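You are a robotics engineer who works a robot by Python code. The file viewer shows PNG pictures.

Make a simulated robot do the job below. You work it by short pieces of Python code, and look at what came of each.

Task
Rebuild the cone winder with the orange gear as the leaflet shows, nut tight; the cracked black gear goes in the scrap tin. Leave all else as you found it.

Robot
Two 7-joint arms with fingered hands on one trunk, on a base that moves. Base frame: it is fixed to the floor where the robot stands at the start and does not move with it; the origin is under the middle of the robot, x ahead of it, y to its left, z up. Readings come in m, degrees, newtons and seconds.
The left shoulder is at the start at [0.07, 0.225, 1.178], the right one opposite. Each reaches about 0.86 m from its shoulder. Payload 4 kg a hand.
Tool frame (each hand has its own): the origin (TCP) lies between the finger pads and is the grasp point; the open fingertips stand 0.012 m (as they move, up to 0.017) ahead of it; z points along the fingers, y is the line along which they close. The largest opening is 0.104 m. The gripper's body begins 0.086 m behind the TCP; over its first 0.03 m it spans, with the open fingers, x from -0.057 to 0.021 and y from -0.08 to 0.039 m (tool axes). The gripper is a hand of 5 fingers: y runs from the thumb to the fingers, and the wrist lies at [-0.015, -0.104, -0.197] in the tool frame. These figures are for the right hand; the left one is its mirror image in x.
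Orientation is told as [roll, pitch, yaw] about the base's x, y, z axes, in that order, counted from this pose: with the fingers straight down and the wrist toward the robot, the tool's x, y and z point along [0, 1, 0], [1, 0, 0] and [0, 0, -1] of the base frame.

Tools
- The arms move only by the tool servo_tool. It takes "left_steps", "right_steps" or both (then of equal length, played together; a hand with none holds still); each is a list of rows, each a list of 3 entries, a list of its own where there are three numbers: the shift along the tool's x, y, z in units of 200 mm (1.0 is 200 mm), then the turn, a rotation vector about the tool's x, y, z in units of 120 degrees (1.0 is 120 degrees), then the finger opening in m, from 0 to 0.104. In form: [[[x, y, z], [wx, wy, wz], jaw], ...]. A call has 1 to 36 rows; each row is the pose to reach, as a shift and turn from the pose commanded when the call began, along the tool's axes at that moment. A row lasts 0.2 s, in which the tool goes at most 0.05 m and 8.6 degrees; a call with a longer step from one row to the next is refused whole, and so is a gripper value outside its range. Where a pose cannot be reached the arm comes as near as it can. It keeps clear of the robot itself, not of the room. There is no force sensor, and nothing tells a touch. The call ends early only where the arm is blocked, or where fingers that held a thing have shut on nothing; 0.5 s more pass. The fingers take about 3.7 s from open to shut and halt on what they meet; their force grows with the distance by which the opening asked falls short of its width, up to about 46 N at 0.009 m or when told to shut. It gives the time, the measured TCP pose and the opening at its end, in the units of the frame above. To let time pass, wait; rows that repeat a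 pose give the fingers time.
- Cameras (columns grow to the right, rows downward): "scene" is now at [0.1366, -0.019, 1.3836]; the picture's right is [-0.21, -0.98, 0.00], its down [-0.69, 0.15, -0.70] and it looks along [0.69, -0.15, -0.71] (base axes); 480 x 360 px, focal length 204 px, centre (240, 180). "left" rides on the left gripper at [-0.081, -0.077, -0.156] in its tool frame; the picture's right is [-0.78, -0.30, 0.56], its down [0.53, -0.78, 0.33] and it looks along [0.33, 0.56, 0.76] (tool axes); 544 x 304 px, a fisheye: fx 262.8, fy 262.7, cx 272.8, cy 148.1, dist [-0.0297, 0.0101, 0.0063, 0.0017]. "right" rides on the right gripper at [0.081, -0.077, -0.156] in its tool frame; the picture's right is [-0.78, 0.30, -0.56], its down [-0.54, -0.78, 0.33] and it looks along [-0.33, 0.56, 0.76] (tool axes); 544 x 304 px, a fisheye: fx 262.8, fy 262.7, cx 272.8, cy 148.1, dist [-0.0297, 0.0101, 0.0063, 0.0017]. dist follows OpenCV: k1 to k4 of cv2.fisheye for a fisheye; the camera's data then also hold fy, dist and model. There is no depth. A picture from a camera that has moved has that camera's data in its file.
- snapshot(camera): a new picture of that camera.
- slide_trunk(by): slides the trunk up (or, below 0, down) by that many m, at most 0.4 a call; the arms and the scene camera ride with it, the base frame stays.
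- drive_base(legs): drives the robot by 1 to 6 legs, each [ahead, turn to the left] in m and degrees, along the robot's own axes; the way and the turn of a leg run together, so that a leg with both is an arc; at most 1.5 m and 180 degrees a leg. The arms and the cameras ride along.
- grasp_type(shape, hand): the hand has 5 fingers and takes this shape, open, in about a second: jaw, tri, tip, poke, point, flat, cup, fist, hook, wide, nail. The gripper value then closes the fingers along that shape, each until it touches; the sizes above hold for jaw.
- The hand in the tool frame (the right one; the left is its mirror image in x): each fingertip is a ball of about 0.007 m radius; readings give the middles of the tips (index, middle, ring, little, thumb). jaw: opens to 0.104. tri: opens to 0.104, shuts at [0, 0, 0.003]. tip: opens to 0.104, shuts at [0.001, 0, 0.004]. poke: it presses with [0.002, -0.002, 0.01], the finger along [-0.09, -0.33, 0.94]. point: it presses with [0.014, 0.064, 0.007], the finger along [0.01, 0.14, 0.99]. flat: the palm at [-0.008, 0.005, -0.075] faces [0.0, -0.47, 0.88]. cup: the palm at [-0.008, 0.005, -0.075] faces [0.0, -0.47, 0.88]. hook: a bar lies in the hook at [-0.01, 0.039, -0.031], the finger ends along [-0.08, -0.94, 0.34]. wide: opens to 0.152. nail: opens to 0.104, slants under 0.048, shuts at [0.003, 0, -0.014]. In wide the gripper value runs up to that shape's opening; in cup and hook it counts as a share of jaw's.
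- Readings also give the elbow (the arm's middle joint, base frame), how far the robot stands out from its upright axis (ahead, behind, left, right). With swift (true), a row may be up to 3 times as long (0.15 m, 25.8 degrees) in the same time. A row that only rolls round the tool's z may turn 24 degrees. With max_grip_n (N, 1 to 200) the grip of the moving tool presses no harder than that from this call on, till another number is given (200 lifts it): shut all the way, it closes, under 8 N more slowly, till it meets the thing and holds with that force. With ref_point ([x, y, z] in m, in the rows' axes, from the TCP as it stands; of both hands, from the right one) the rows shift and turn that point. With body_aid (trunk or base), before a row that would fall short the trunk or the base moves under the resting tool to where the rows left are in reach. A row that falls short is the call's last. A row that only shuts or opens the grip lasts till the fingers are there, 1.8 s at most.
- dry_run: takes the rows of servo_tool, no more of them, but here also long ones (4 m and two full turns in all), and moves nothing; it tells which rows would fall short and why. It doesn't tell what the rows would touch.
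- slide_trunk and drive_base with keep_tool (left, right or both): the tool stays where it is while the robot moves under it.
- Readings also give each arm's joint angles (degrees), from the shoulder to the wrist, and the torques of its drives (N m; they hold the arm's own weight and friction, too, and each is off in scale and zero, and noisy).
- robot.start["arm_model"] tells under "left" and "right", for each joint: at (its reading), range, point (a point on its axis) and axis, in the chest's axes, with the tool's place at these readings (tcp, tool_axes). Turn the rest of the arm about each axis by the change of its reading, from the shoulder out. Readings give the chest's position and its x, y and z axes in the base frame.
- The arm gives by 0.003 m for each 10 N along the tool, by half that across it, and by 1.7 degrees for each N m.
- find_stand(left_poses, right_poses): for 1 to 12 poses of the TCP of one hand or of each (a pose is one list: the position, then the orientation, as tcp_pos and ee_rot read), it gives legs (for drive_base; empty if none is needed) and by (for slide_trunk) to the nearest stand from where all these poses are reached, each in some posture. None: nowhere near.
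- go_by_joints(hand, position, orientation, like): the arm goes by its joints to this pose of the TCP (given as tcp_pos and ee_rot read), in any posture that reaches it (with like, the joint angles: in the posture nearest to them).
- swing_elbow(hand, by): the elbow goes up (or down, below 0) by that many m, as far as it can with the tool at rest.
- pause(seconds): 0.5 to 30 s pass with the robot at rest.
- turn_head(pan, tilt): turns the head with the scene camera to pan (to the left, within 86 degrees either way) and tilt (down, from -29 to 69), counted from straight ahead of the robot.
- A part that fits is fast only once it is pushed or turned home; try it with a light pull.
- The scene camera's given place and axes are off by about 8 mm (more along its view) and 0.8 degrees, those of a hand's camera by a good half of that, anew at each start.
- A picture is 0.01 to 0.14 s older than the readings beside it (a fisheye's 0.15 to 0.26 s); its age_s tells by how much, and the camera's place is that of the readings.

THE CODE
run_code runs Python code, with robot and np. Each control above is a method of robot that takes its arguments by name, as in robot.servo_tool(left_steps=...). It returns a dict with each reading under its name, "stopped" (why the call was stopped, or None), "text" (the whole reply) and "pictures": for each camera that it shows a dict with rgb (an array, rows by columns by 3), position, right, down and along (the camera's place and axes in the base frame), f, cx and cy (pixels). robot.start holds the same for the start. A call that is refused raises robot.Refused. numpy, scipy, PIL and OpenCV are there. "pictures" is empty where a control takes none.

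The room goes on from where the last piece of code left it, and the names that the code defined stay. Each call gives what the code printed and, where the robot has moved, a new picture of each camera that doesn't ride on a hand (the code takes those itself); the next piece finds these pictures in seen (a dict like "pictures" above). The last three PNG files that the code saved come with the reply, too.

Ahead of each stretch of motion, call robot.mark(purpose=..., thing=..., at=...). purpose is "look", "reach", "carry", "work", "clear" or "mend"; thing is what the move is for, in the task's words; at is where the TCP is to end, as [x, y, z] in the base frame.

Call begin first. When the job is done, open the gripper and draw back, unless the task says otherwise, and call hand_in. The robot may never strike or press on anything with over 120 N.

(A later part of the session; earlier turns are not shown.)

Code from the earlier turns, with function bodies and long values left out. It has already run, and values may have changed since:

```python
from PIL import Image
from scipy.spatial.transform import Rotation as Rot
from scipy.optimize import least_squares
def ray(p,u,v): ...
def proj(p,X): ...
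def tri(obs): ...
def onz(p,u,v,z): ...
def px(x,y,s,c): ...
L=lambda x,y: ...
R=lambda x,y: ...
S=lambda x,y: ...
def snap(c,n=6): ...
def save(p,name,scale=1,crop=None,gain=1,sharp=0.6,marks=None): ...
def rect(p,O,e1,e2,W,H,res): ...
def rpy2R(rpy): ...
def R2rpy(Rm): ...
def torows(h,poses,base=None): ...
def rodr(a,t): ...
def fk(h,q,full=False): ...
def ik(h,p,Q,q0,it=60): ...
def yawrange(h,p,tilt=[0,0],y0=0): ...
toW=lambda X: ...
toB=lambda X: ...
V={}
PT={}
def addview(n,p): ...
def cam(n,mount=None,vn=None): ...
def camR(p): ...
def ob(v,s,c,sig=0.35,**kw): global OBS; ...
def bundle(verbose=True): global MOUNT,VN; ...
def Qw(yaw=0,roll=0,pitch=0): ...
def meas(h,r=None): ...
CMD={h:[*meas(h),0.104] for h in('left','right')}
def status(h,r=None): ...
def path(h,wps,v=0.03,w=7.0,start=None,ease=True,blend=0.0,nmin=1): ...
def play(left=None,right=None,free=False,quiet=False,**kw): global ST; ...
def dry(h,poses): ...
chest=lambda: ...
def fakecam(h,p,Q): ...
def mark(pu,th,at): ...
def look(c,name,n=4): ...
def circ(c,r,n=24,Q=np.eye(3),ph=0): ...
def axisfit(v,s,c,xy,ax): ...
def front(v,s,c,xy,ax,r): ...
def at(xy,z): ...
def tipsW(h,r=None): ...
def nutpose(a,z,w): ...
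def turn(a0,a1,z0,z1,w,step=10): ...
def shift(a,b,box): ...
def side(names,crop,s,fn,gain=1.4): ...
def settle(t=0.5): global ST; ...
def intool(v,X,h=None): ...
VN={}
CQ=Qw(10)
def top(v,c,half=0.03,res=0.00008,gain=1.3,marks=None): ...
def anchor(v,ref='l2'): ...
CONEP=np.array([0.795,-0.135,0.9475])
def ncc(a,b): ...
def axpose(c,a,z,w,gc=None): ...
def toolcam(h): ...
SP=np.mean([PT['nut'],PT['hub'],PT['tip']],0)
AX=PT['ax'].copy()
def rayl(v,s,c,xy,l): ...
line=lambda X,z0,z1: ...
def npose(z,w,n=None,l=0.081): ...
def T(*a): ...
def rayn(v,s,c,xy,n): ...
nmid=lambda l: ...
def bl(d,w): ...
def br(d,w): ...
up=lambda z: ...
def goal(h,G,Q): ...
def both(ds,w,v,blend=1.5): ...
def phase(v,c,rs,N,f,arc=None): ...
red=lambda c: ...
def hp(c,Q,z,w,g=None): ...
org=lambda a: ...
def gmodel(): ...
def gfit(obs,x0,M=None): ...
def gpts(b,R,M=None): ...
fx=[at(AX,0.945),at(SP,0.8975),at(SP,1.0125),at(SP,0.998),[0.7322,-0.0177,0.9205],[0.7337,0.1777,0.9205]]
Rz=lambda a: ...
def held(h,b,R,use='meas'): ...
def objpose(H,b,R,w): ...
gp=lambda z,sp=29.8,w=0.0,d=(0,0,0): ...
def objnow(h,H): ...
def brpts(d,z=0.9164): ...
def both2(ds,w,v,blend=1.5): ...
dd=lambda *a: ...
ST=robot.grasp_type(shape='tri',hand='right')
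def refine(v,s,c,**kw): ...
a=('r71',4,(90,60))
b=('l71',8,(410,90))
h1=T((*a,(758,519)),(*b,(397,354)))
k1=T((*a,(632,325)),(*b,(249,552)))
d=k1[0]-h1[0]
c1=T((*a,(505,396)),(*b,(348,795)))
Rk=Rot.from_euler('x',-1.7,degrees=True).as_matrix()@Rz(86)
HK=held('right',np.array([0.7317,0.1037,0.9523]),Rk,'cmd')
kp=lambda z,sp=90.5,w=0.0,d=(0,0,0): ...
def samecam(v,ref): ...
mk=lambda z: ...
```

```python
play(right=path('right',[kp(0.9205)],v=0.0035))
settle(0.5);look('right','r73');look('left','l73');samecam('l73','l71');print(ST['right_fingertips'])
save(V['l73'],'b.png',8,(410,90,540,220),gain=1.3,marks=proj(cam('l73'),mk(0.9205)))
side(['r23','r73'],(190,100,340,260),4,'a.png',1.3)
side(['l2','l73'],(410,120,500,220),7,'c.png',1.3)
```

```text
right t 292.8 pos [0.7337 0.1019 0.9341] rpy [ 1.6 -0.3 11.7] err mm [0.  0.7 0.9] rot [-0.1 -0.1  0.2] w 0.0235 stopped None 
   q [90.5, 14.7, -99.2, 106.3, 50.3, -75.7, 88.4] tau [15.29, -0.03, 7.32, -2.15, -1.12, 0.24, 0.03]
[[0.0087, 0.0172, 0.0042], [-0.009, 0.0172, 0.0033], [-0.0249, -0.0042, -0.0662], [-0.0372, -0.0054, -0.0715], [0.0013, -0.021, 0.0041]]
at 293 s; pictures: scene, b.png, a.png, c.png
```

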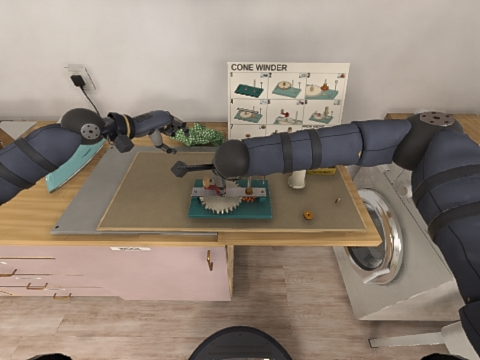

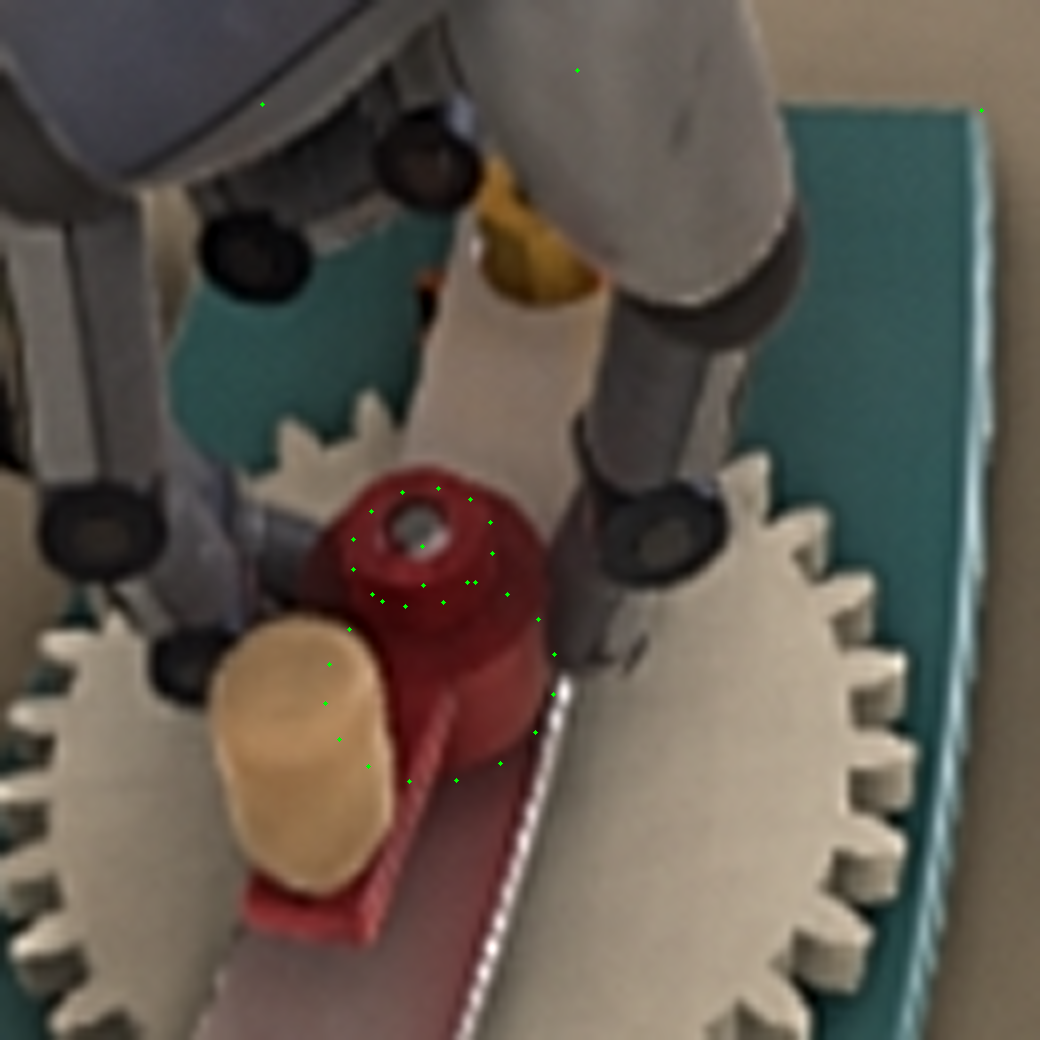

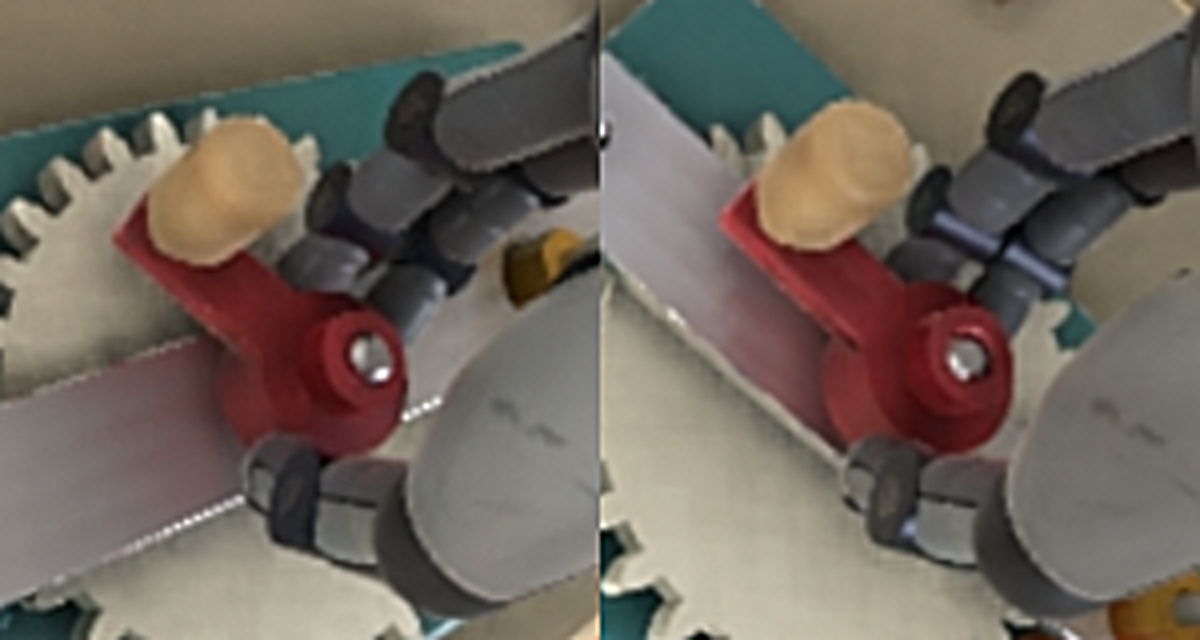

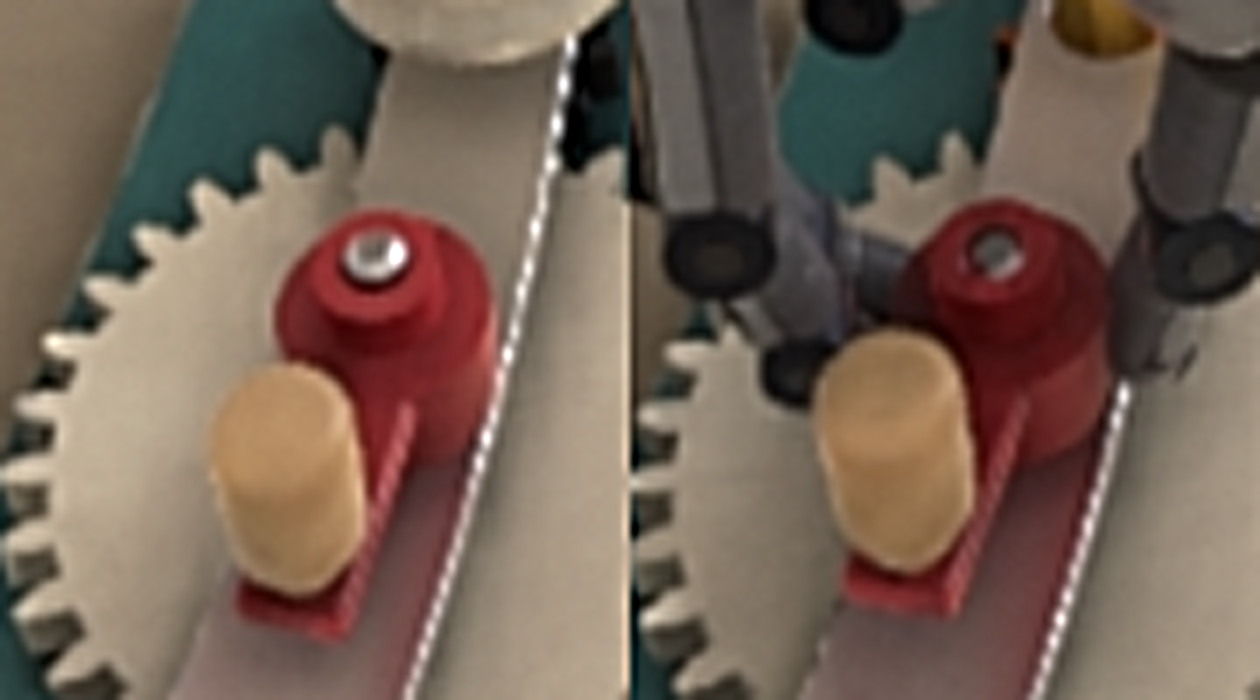

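```python
p0=CMD['right'][0]
mark('work','crank',p0+[0,0.0005,-0.0025])
play(right=path('right',[(p0+[0,0.0005,-0.0025],Qw(11.5,-1.0),0.0)],v=0.001,w=1.2))
settle(0.5);look('right','r74');look('left','l74');samecam('l74','l71');print(ST['right_fingertips'])
side(['r23','r74'],(190,100,340,260),4,'a.png',1.3)
side(['l2','l74'],(410,120,500,220),7,'c.png',1.3)
```

```text
right t 294.2 pos [0.7341 0.1022 0.9318] rpy [-0.9 -0.3 11.7] err mm [0.4 0.5 1.1] rot [ 0.2 -0.3  0.2] w 0.0226 stopped None 
   q [91.0, 13.2, -99.8, 105.4, 50.5, -77.4, 87.8] tau [15.24, -0.69, 7.41, -2.02, -1.03, 0.13, 0.08]
[[0.0087, 0.0172, 0.0042], [-0.009, 0.0172, 0.0033], [-0.0249, -0.0042, -0.0662], [-0.0372, -0.0054, -0.0715], [0.0005, -0.0198, 0.0033]]
at 295 s; pictures: scene, a.png, c.png
```

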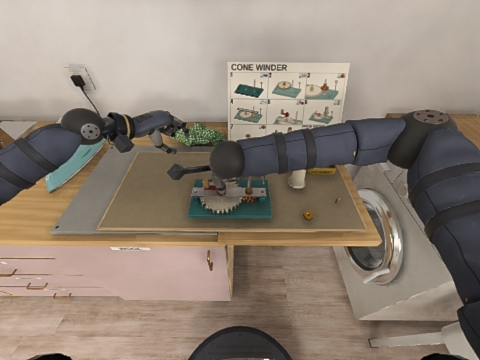

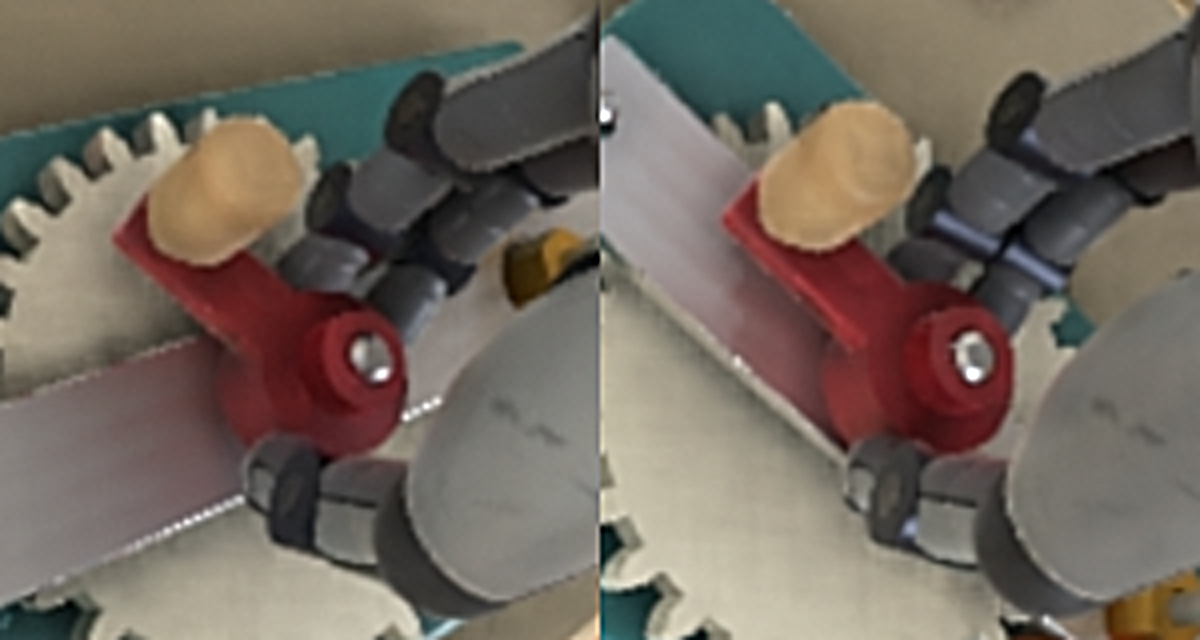

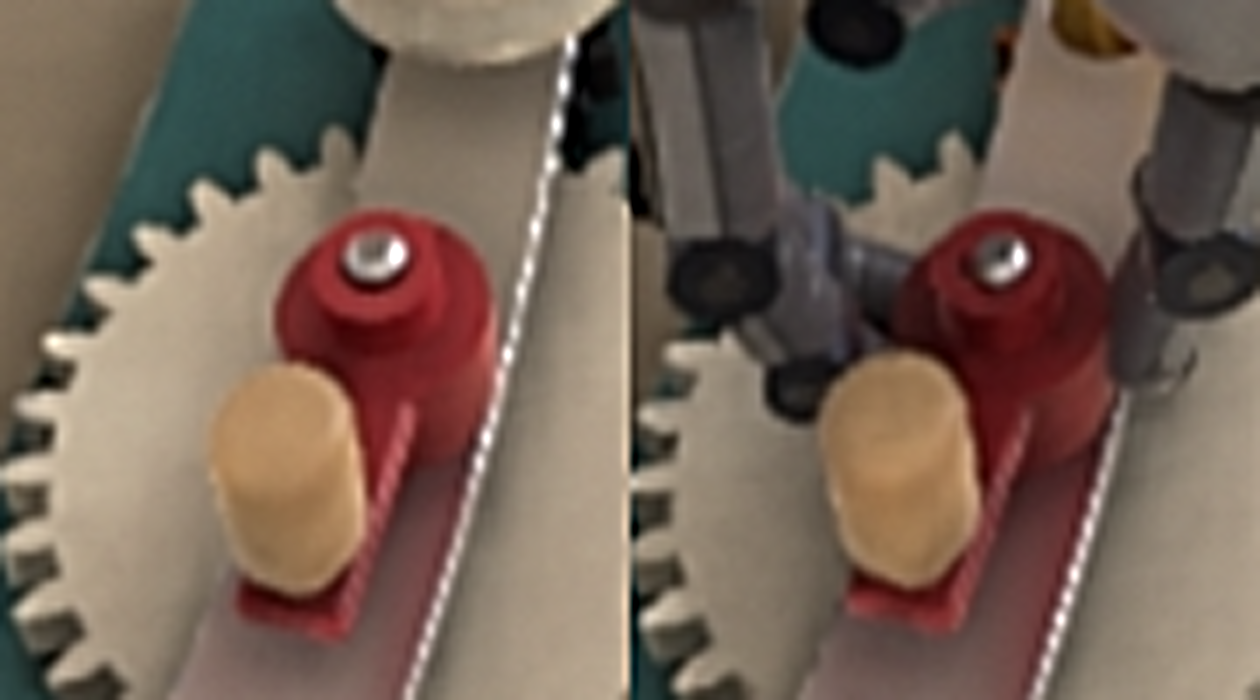

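```python
p0,Q0,_=CMD['right']
play(right=[(p0+up(-0.001),Q0,0.0),(p0+up(-0.002),Q0,0.0)])
mark('clear','crank',p0+up(0.11))
play(right=[(p0+up(0.0005),Q0,0.048)])
look('right','r75',2)
play(right=path('right',[(p0+[0,-0.002,0.05],Q0,0.05),(p0+[0,-0.006,0.105],Qw(8),0.054)],v=[0.016,0.025],blend=1))
settle(0.5);look('right','r76');look('left','l76');samecam('l76','l71')
side(['l2','l76'],(410,100,510,220),6,'c.png',1.3)
Image.fromarray(np.concatenate([top('l76',at(SP,0.928),0.02,0.00008,marks=circ(at(SP,0.928),0.0104,6,ph=28)),top('l68',at(SP,0.928),0.02,0.00008)],1)).save('b.png')
print(phase('l76',at(AX,0.9095),[0.059,0.061],30,red,(120,240)),phase('l71',at(AX,0.9095),[0.059,0.061],30,red,(120,240)))
side(['r17','r19','r21'],(190,100,340,280),3,'a.png',1.2)
```

```text
right t 295.3 pos [0.7328 0.1006 0.9302] rpy [-0.8 -0.4 11.7] err mm [-0.9 -1.1  1.5] rot [ 0.3 -0.4  0.2] w 0.0226 stopped None 
   q [90.8, 13.2, -99.9, 105.4, 50.2, -77.3, 87.9] tau [14.7, 0.33, 6.38, -1.65, -0.85, 0.25, 0.1]
right t 296.0 pos [0.7336 0.1022 0.9307] rpy [-0.8 -0.3 11.7] err mm [-0.1  0.5 -0.5] rot [ 0.3 -0.3  0.2] w 0.0266 stopped None 
   q [90.9, 13.2, -99.7, 105.4, 50.5, -77.5, 87.8] tau [16.0, -0.35, 7.29, -1.49, -0.77, 0.11, 0.0]
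right t 298.2 pos [0.7325 0.0949 1.0369] rpy [ 0.2 -0.2  8.3] err mm [-1.2 -0.8  1.2] rot [ 0.2 -0.2  0.3] w 0.0532 stopped None 
   q [100.0, 14.5, -90.4, 105.9, 62.9, -85.2, 84.9] tau [15.4, 0.7, 7.15, -3.04, -0.7, 0.07, -0.07]
(6.0, 24.5) (7.2, 22.9)
at 299 s; pictures: scene, c.png, b.png, a.png
```

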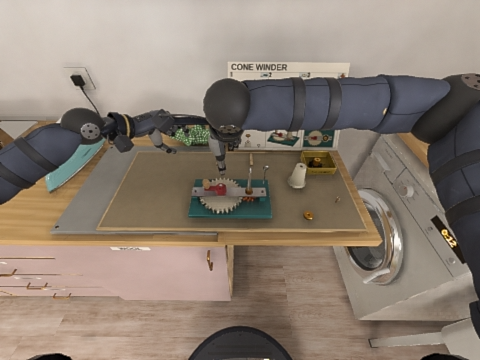

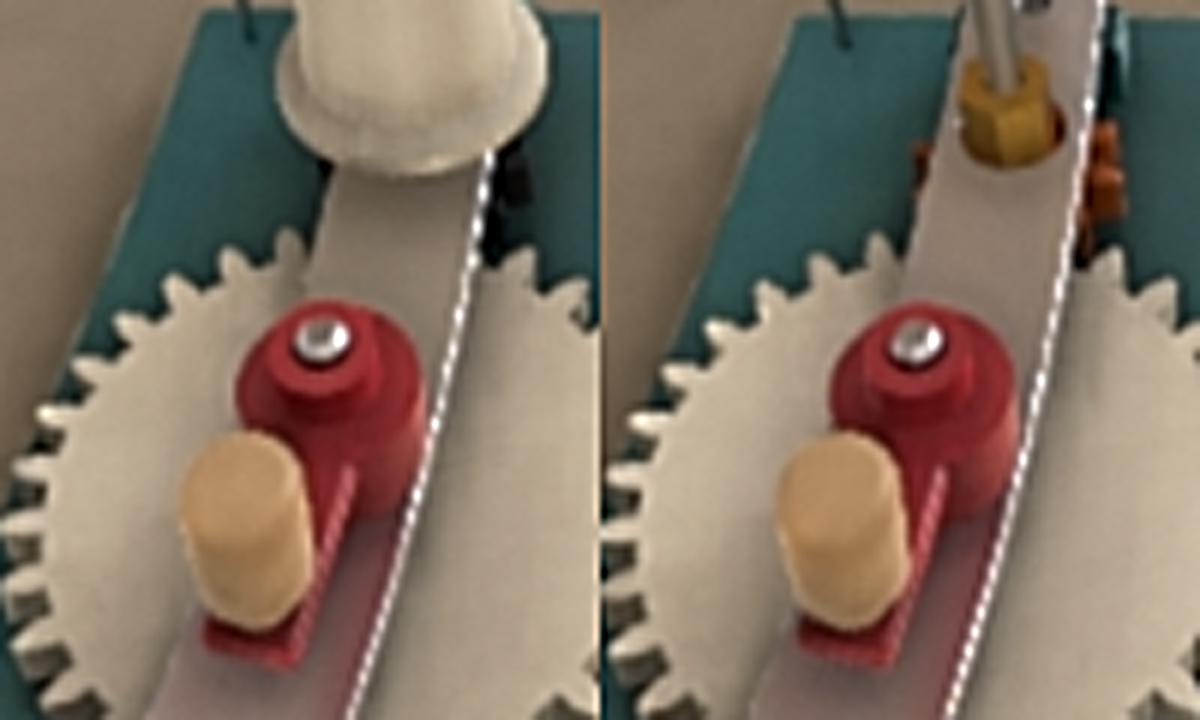

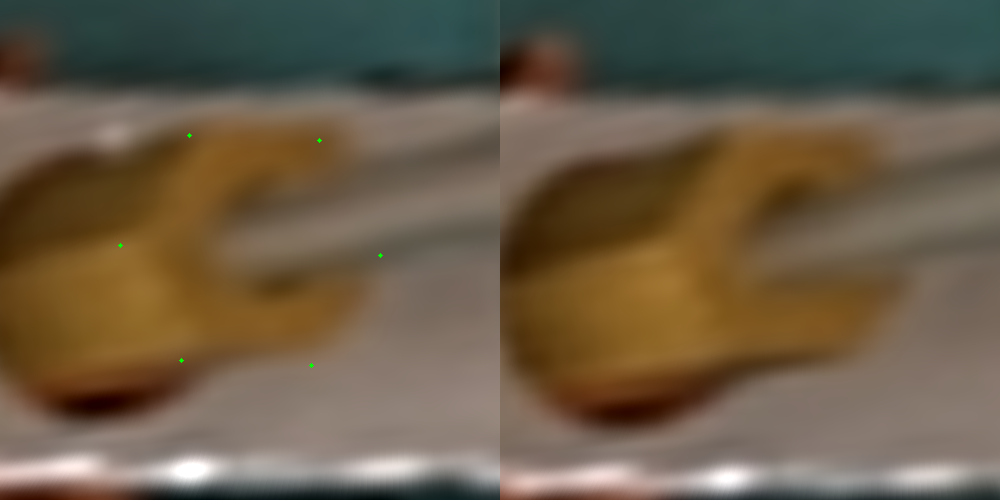

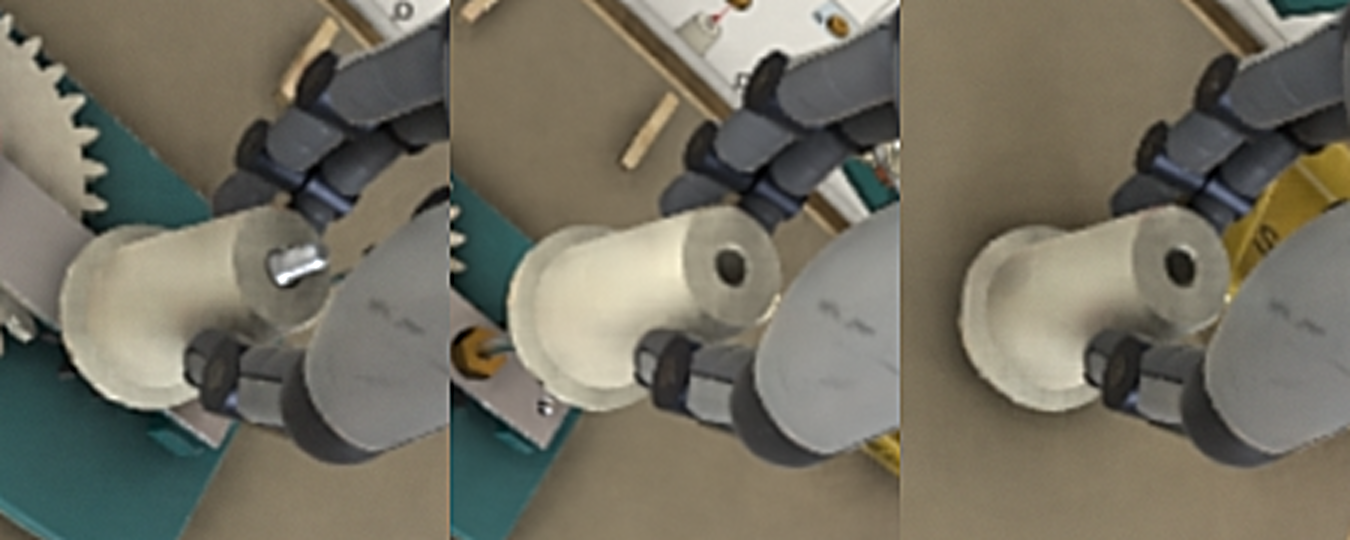

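```python
ct=T(('r52',2,(0,0),(477,513)),('l68',2,(0,0),(891,67)));print('cone top',ct,onz(cam('r52'),*px(477,513,2,(0,0)),0.9625))
mark('reach','cone',at(CONEP,0.947))
play(right=path('right',[((0.742,0.03,1.052),Qw(9),0.054),((0.785,-0.11,1.035),CQ,0.054),(at(CONEP,0.992),CQ,0.054)],v=[0.03,0.033,0.02],blend=1.2))
settle(0.5);look('right','r77');look('left','l77');samecam('l77','l71')
mkc=[at(CONEP,0.9625)]+list(circ(at(CONEP,0.9625),0.013,12))
save(V['r77'],'a.png',6,(170,120,340,280),gain=1.1,marks=proj(cam('r77'),mkc))
save(V['l77'],'b.png',10,(410,0,500,100),gain=1.3,marks=proj(cam('l77'),mkc))
```

```text
cone top (array([ 0.7917, -0.1351,  0.9651]), [array([ 0.3, -0.2]), array([0.1, 0.1])]) [ 0.7932 -0.1349  0.9625]
right t 301.3 pos [ 0.7941 -0.1343  0.9925] rpy [ 0.2 -0.3  9.9] err mm [-0.9  0.7  0.5] rot [ 0.2 -0.3 -0.1] w 0.0532 stopped None 
   q [94.2, 51.2, -93.1, 111.4, 62.1, -66.4, 57.0] tau [13.46, -0.24, 7.36, -1.75, -0.67, 0.47, 0.07]
at 302 s; pictures: scene, a.png, b.png
```

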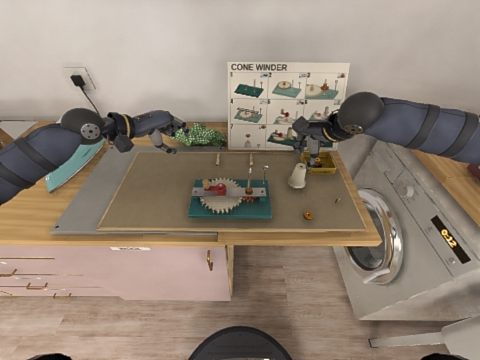

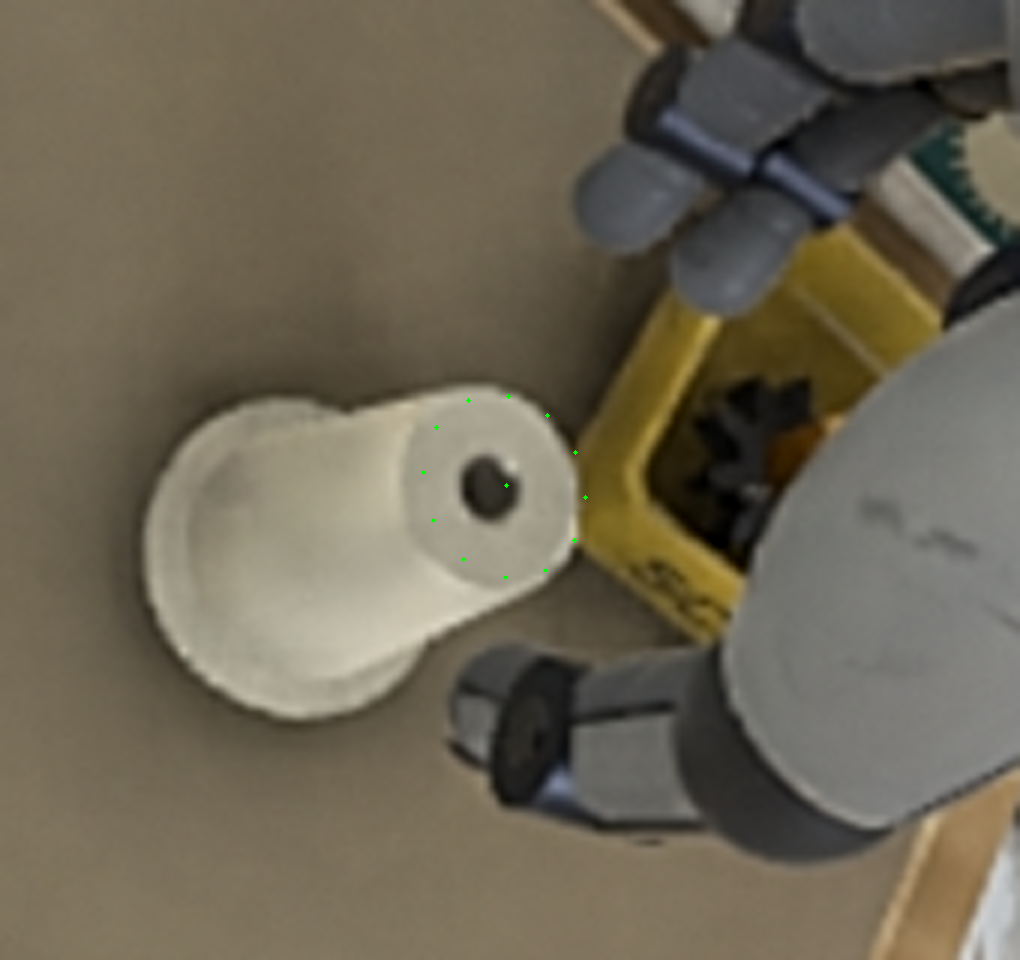

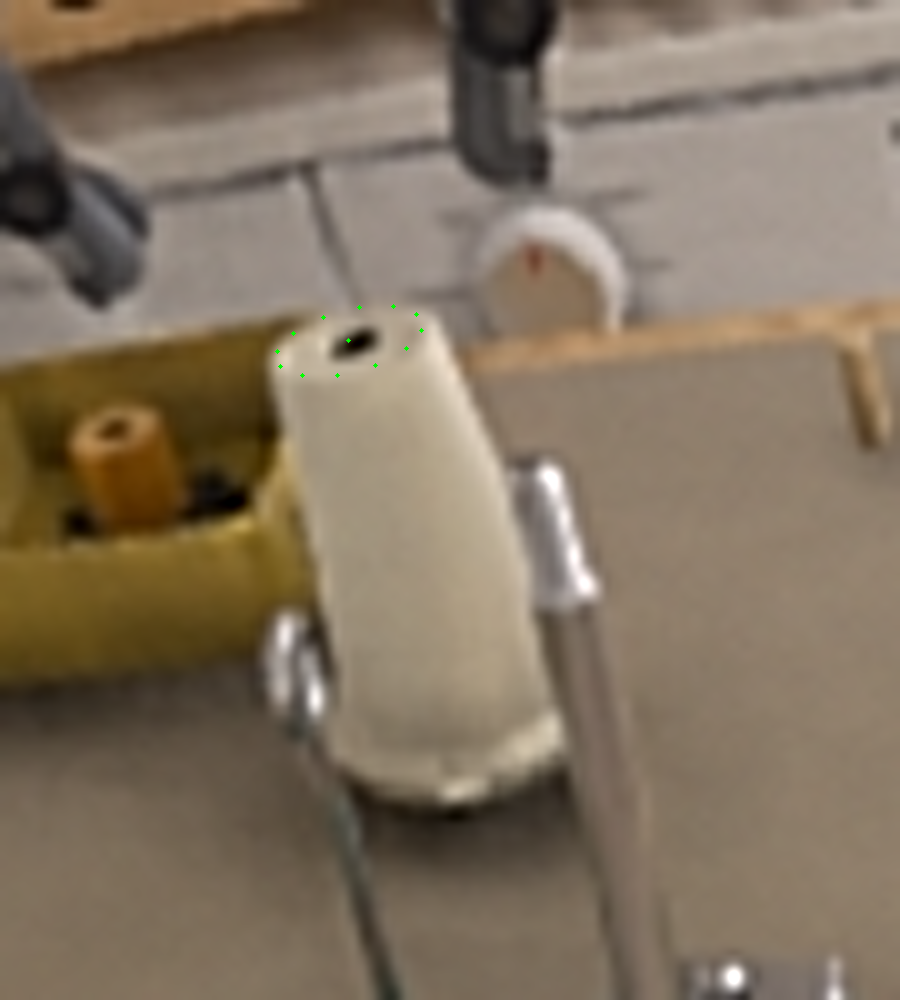

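```python
ct=T(('r77',6,(170,120),(491,487)),('l77',10,(410,0),(354,344)));print(ct)
CC_=ct[0];g0=axpose(CC_+[0.0006,-0.0004,0],10,0.947,0.052);print(g0[0])
play(right=path('right',[g0],v=0.014))
play(right=[(g0[0],CQ,0.0)],max_grip_n=20)
mark('carry','cone',nutpose(-9.5,0.985,0)[0])
play(right=path('right',[(g0[0]+up(0.03),CQ,0.0)],v=0.011))
look('right','r78',2);look('left','l78',2);samecam('l78','l71')
side(['r17','r19','r78'],(190,100,340,280),3,'a.png',1.2)
```

```text
(array([ 0.7935, -0.1333,  0.9624]), [array([ 0.1, -0.2]), array([0.1, 0. ])])
[ 0.7931 -0.1338  0.947 ]
right t 303.2 pos [ 0.793  -0.1335  0.9474] rpy [ 0.1 -0.3  9.8] err mm [-0.1  0.4  0.4] rot [ 0.2 -0.3 -0.2] w 0.0524 stopped None 
   q [88.9, 51.0, -94.7, 111.3, 55.7, -63.0, 59.8] tau [13.4, 0.21, 7.56, -1.3, -0.66, 0.57, -0.03]
right t 305.1 pos [ 0.7929 -0.1336  0.9472] rpy [ 0.2 -0.3  9.9] err mm [-0.3  0.2  0.2] rot [ 0.2 -0.3 -0.1] w 0.0239 stopped None 
   q [88.8, 51.0, -94.7, 111.3, 55.7, -63.0, 59.8] tau [13.82, -0.17, 7.67, -1.33, -0.66, 0.49, -0.02]
right t 306.2 pos [ 0.7929 -0.1332  0.9782] rpy [ 0.2 -0.3  9.8] err mm [-0.3  0.6  1.2] rot [ 0.2 -0.3 -0.2] w 0.0239 stopped None 
   q [92.3, 51.2, -93.7, 111.7, 59.7, -65.3, 58.2] tau [14.15, -0.64, 7.76, -2.07, -0.53, 0.46, -0.01]
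at 306 s; pictures: scene, a.png
```

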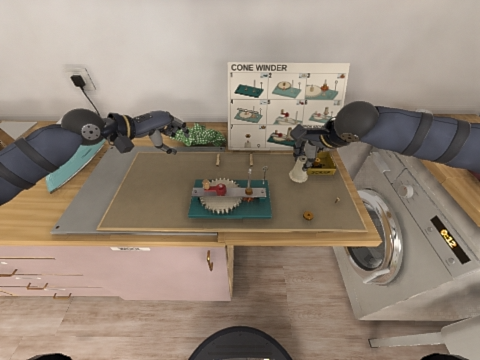

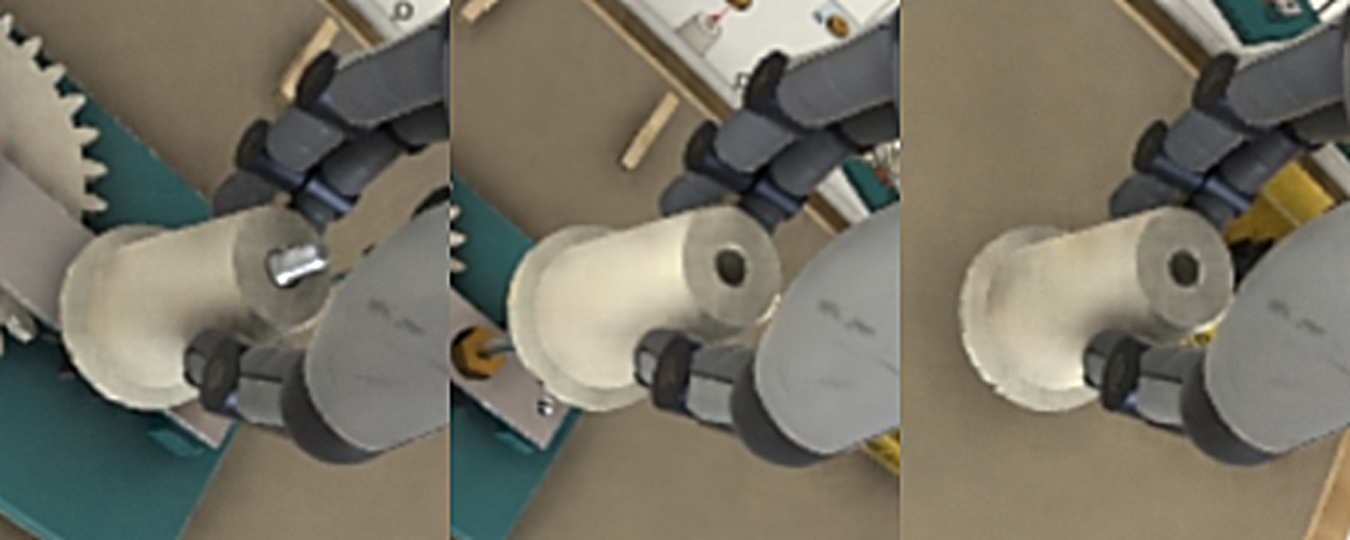

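```python
play(right=path('right',[((0.782,-0.115,1.07),Qw(5),0.0),((0.748,-0.03,1.102),Qw(-6),0.0),nutpose(-9.5,1.098,0.0),nutpose(-9.5,1.085,0.0)],v=[0.026,0.028,0.018,0.007],blend=1.2))
settle(0.5);look('right','r79');look('left','l79');samecam('l79','l71')
def conemk(c,z):
    """z = top of the cone"""
    return np.r_[[at(c,z)],circ(at(c,z),0.0142,12),circ(at(c,z-0.069),0.029,16),circ(at(c,z-0.081),0.0155,12)]
save(V['r79'],'a.png',6,(170,120,340,280),gain=1.1,marks=proj(cam('r79'),np.r_[conemk(SP,1.1005),fx]))
save(V['l79'],'b.png',8,(400,0,530,130),gain=1.3,marks=proj(cam('l79'),np.r_[conemk(SP,1.1005),fx]))
side(['l19','l79'],(410,0,520,100),5,'c.png',1.3)
```

```text
right t 309.3 pos [0.7309 0.022  1.0858] rpy [ 0.1 -0.2 -9.4] err mm [-0.6  0.6  0.8] rot [ 0.1 -0.2  0.1] w 0.0238 stopped None 
   q [107.1, 21.8, -89.2, 110.2, 70.3, -95.9, 95.9] tau [14.61, 0.74, 6.85, -3.41, -0.92, 0.1, 0.08]
at 310 s; pictures: scene, a.png, b.png, c.png
```

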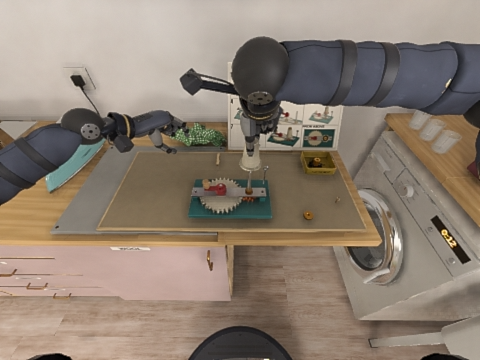

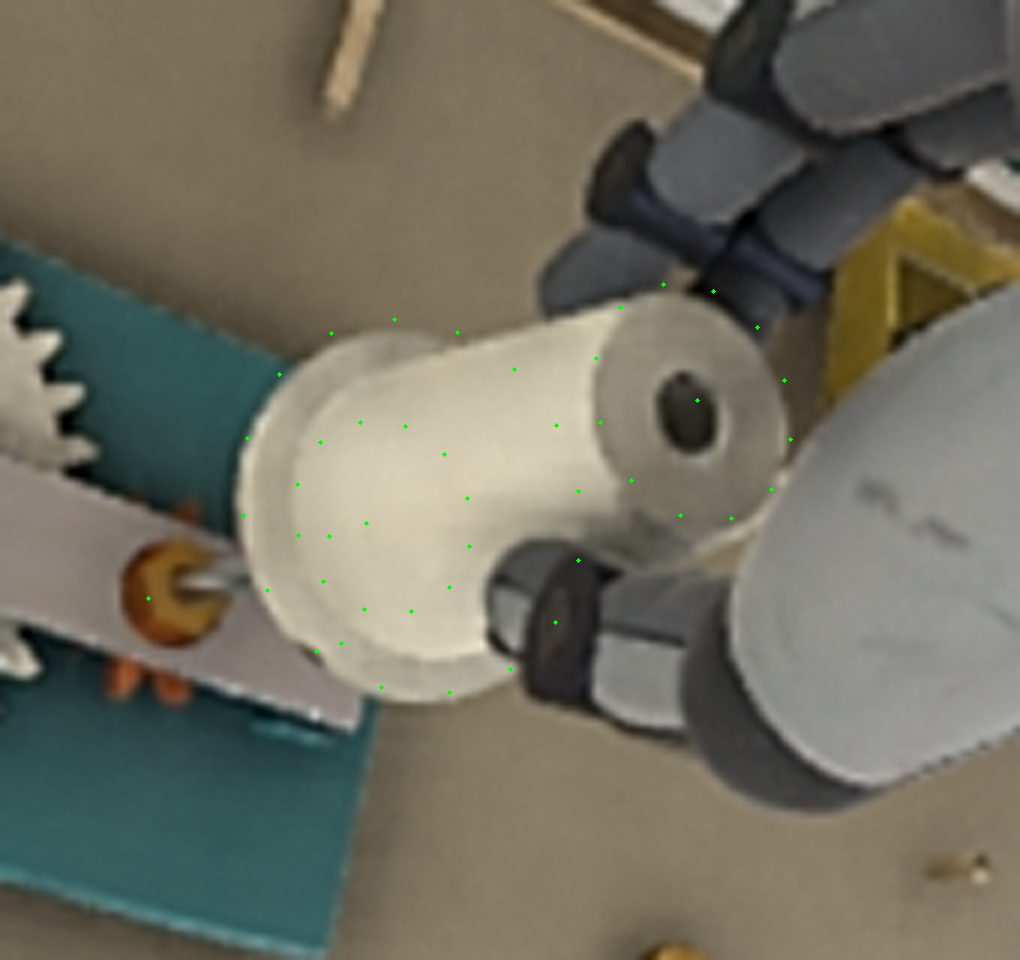

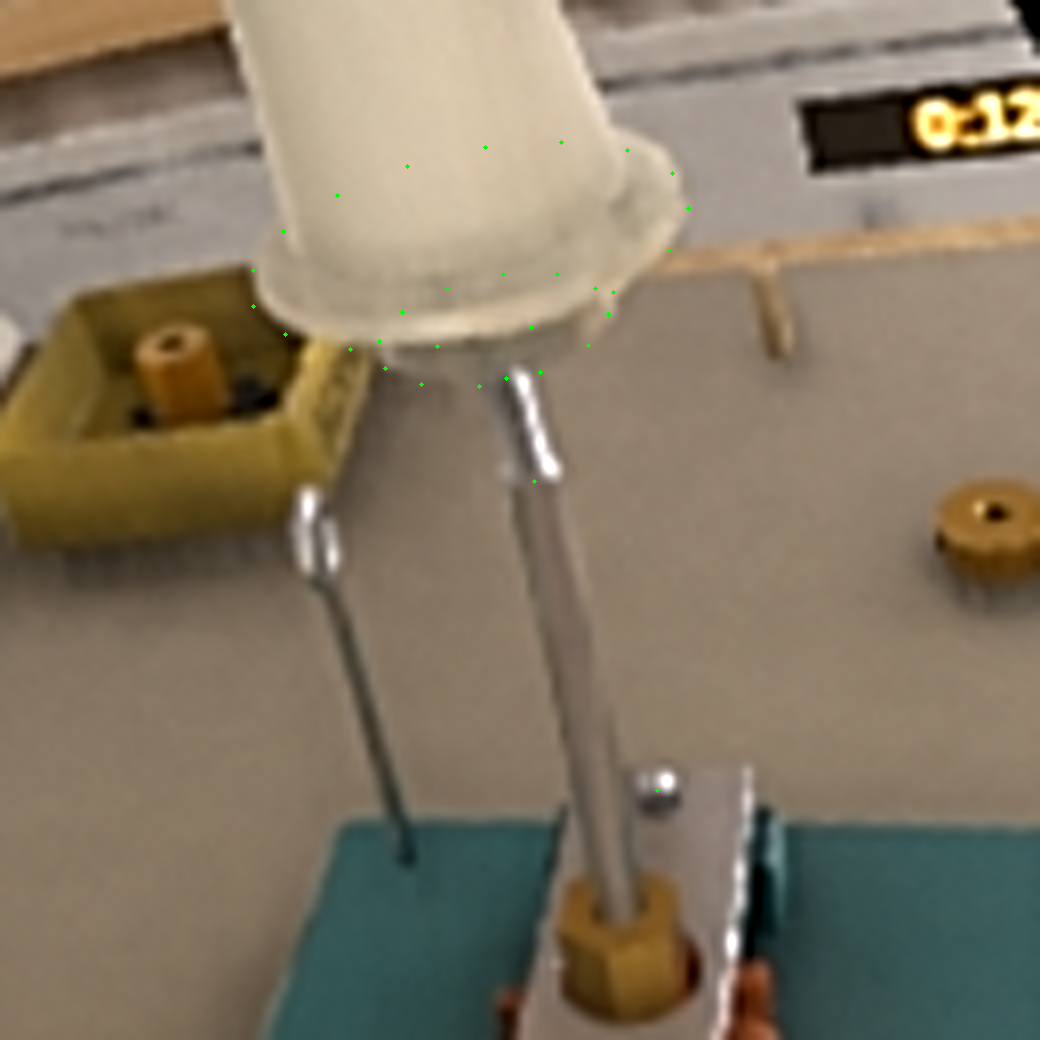

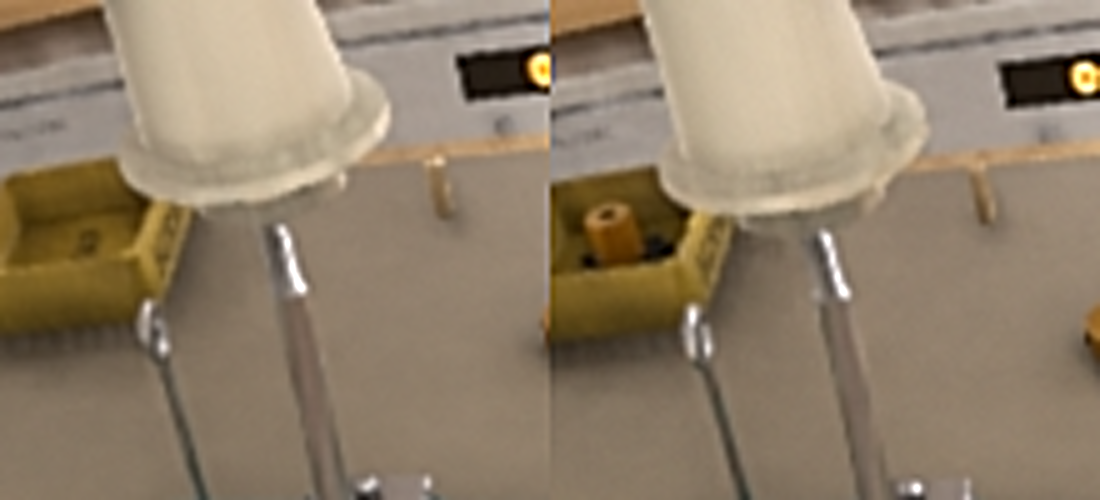

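```python
cp=lambda z,a=-9.5,w=0.0:axpose(SP+[0.0005,-0.0003,0],a,z,w)
play(right=path('right',[cp(1.061)],v=0.005))
settle(0.5);look('right','r80');look('left','l80');samecam('l80','l71')
side(['r79','r80'],(190,120,330,260),4,'a.png',1.1)
save(V['l80'],'b.png',8,(400,0,530,130),gain=1.3,marks=proj(cam('l80'),np.r_[conemk(SP,1.0775),fx]))
```

```text
right t 311.5 pos [0.7317 0.0215 1.0602] rpy [ 0.1 -0.2 -9.4] err mm [-0.3  0.4 -0.8] rot [ 0.1 -0.2  0.1] w 0.0238 stopped None 
   q [104.6, 21.9, -90.9, 111.5, 67.5, -94.7, 97.5] tau [14.41, 0.0, 6.93, -3.37, -0.84, -0.14, 0.03]
at 312 s; pictures: scene, a.png, b.png
```

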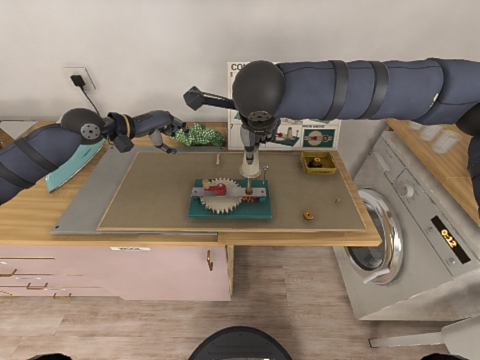

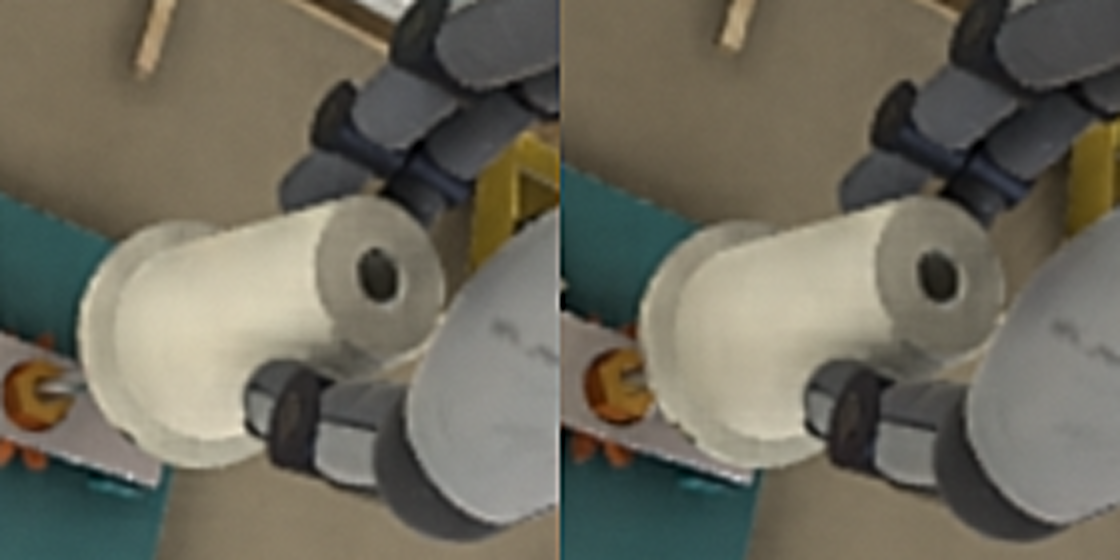

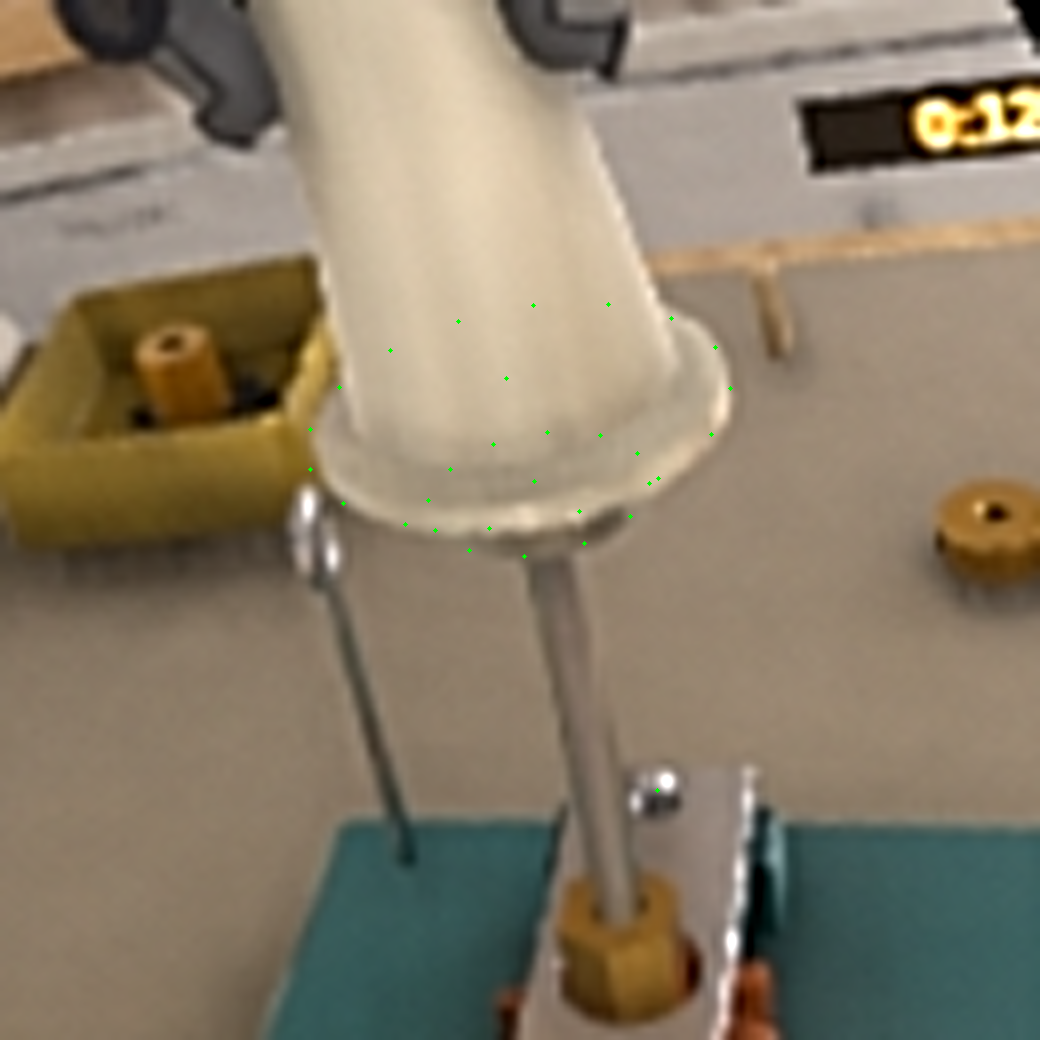

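```python
Image.fromarray(np.concatenate([top(v,at(SP,0.928),0.02,0.00008,marks=circ(at(SP,0.928),0.0104,6,ph=30)) for v in('r79','r19')],1)).save('c.png')
play(right=path('right',[cp(1.047)],v=0.005))
ez=(meas('right')[0]-CMD['right'][0])[2]
if ez<0.002 and ST['right_joint torques'][0]>13.2:
    play(right=path('right',[cp(0.998)],v=0.011))
settle(0.5);look('right','r81');look('left','l81');samecam('l81','l71')
side(['r79','r81'],(190,120,330,260),4,'a.png',1.1)
save(V['l81'],'b.png',8,(400,0,530,140),gain=1.3,marks=proj(cam('l81'),np.r_[conemk(SP,CMD['right'][0][2]+0.0162),fx]))
```

```text
right t 313.2 pos [0.7312 0.0206 1.0474] rpy [ 0.1 -0.2 -9.4] err mm [-0.8 -0.5  0.4] rot [ 0.1 -0.2  0.1] w 0.0238 stopped None 
   q [103.3, 21.8, -91.8, 112.0, 65.8, -94.1, 98.4] tau [15.08, 0.05, 7.05, -3.07, -0.85, -0.06, 0.01]
right t 314.9 pos [0.7331 0.021  0.9983] rpy [ 0.1 -0.2 -9.4] err mm [ 1.1 -0.1  0.3] rot [ 0.1 -0.2  0.1] w 0.0235 stopped None 
   q [99.1, 21.6, -96.3, 113.1, 60.1, -91.2, 101.7] tau [14.52, -0.04, 6.6, -2.37, -0.94, -0.11, 0.06]
at 315 s; pictures: scene, c.png, a.png, b.png
```

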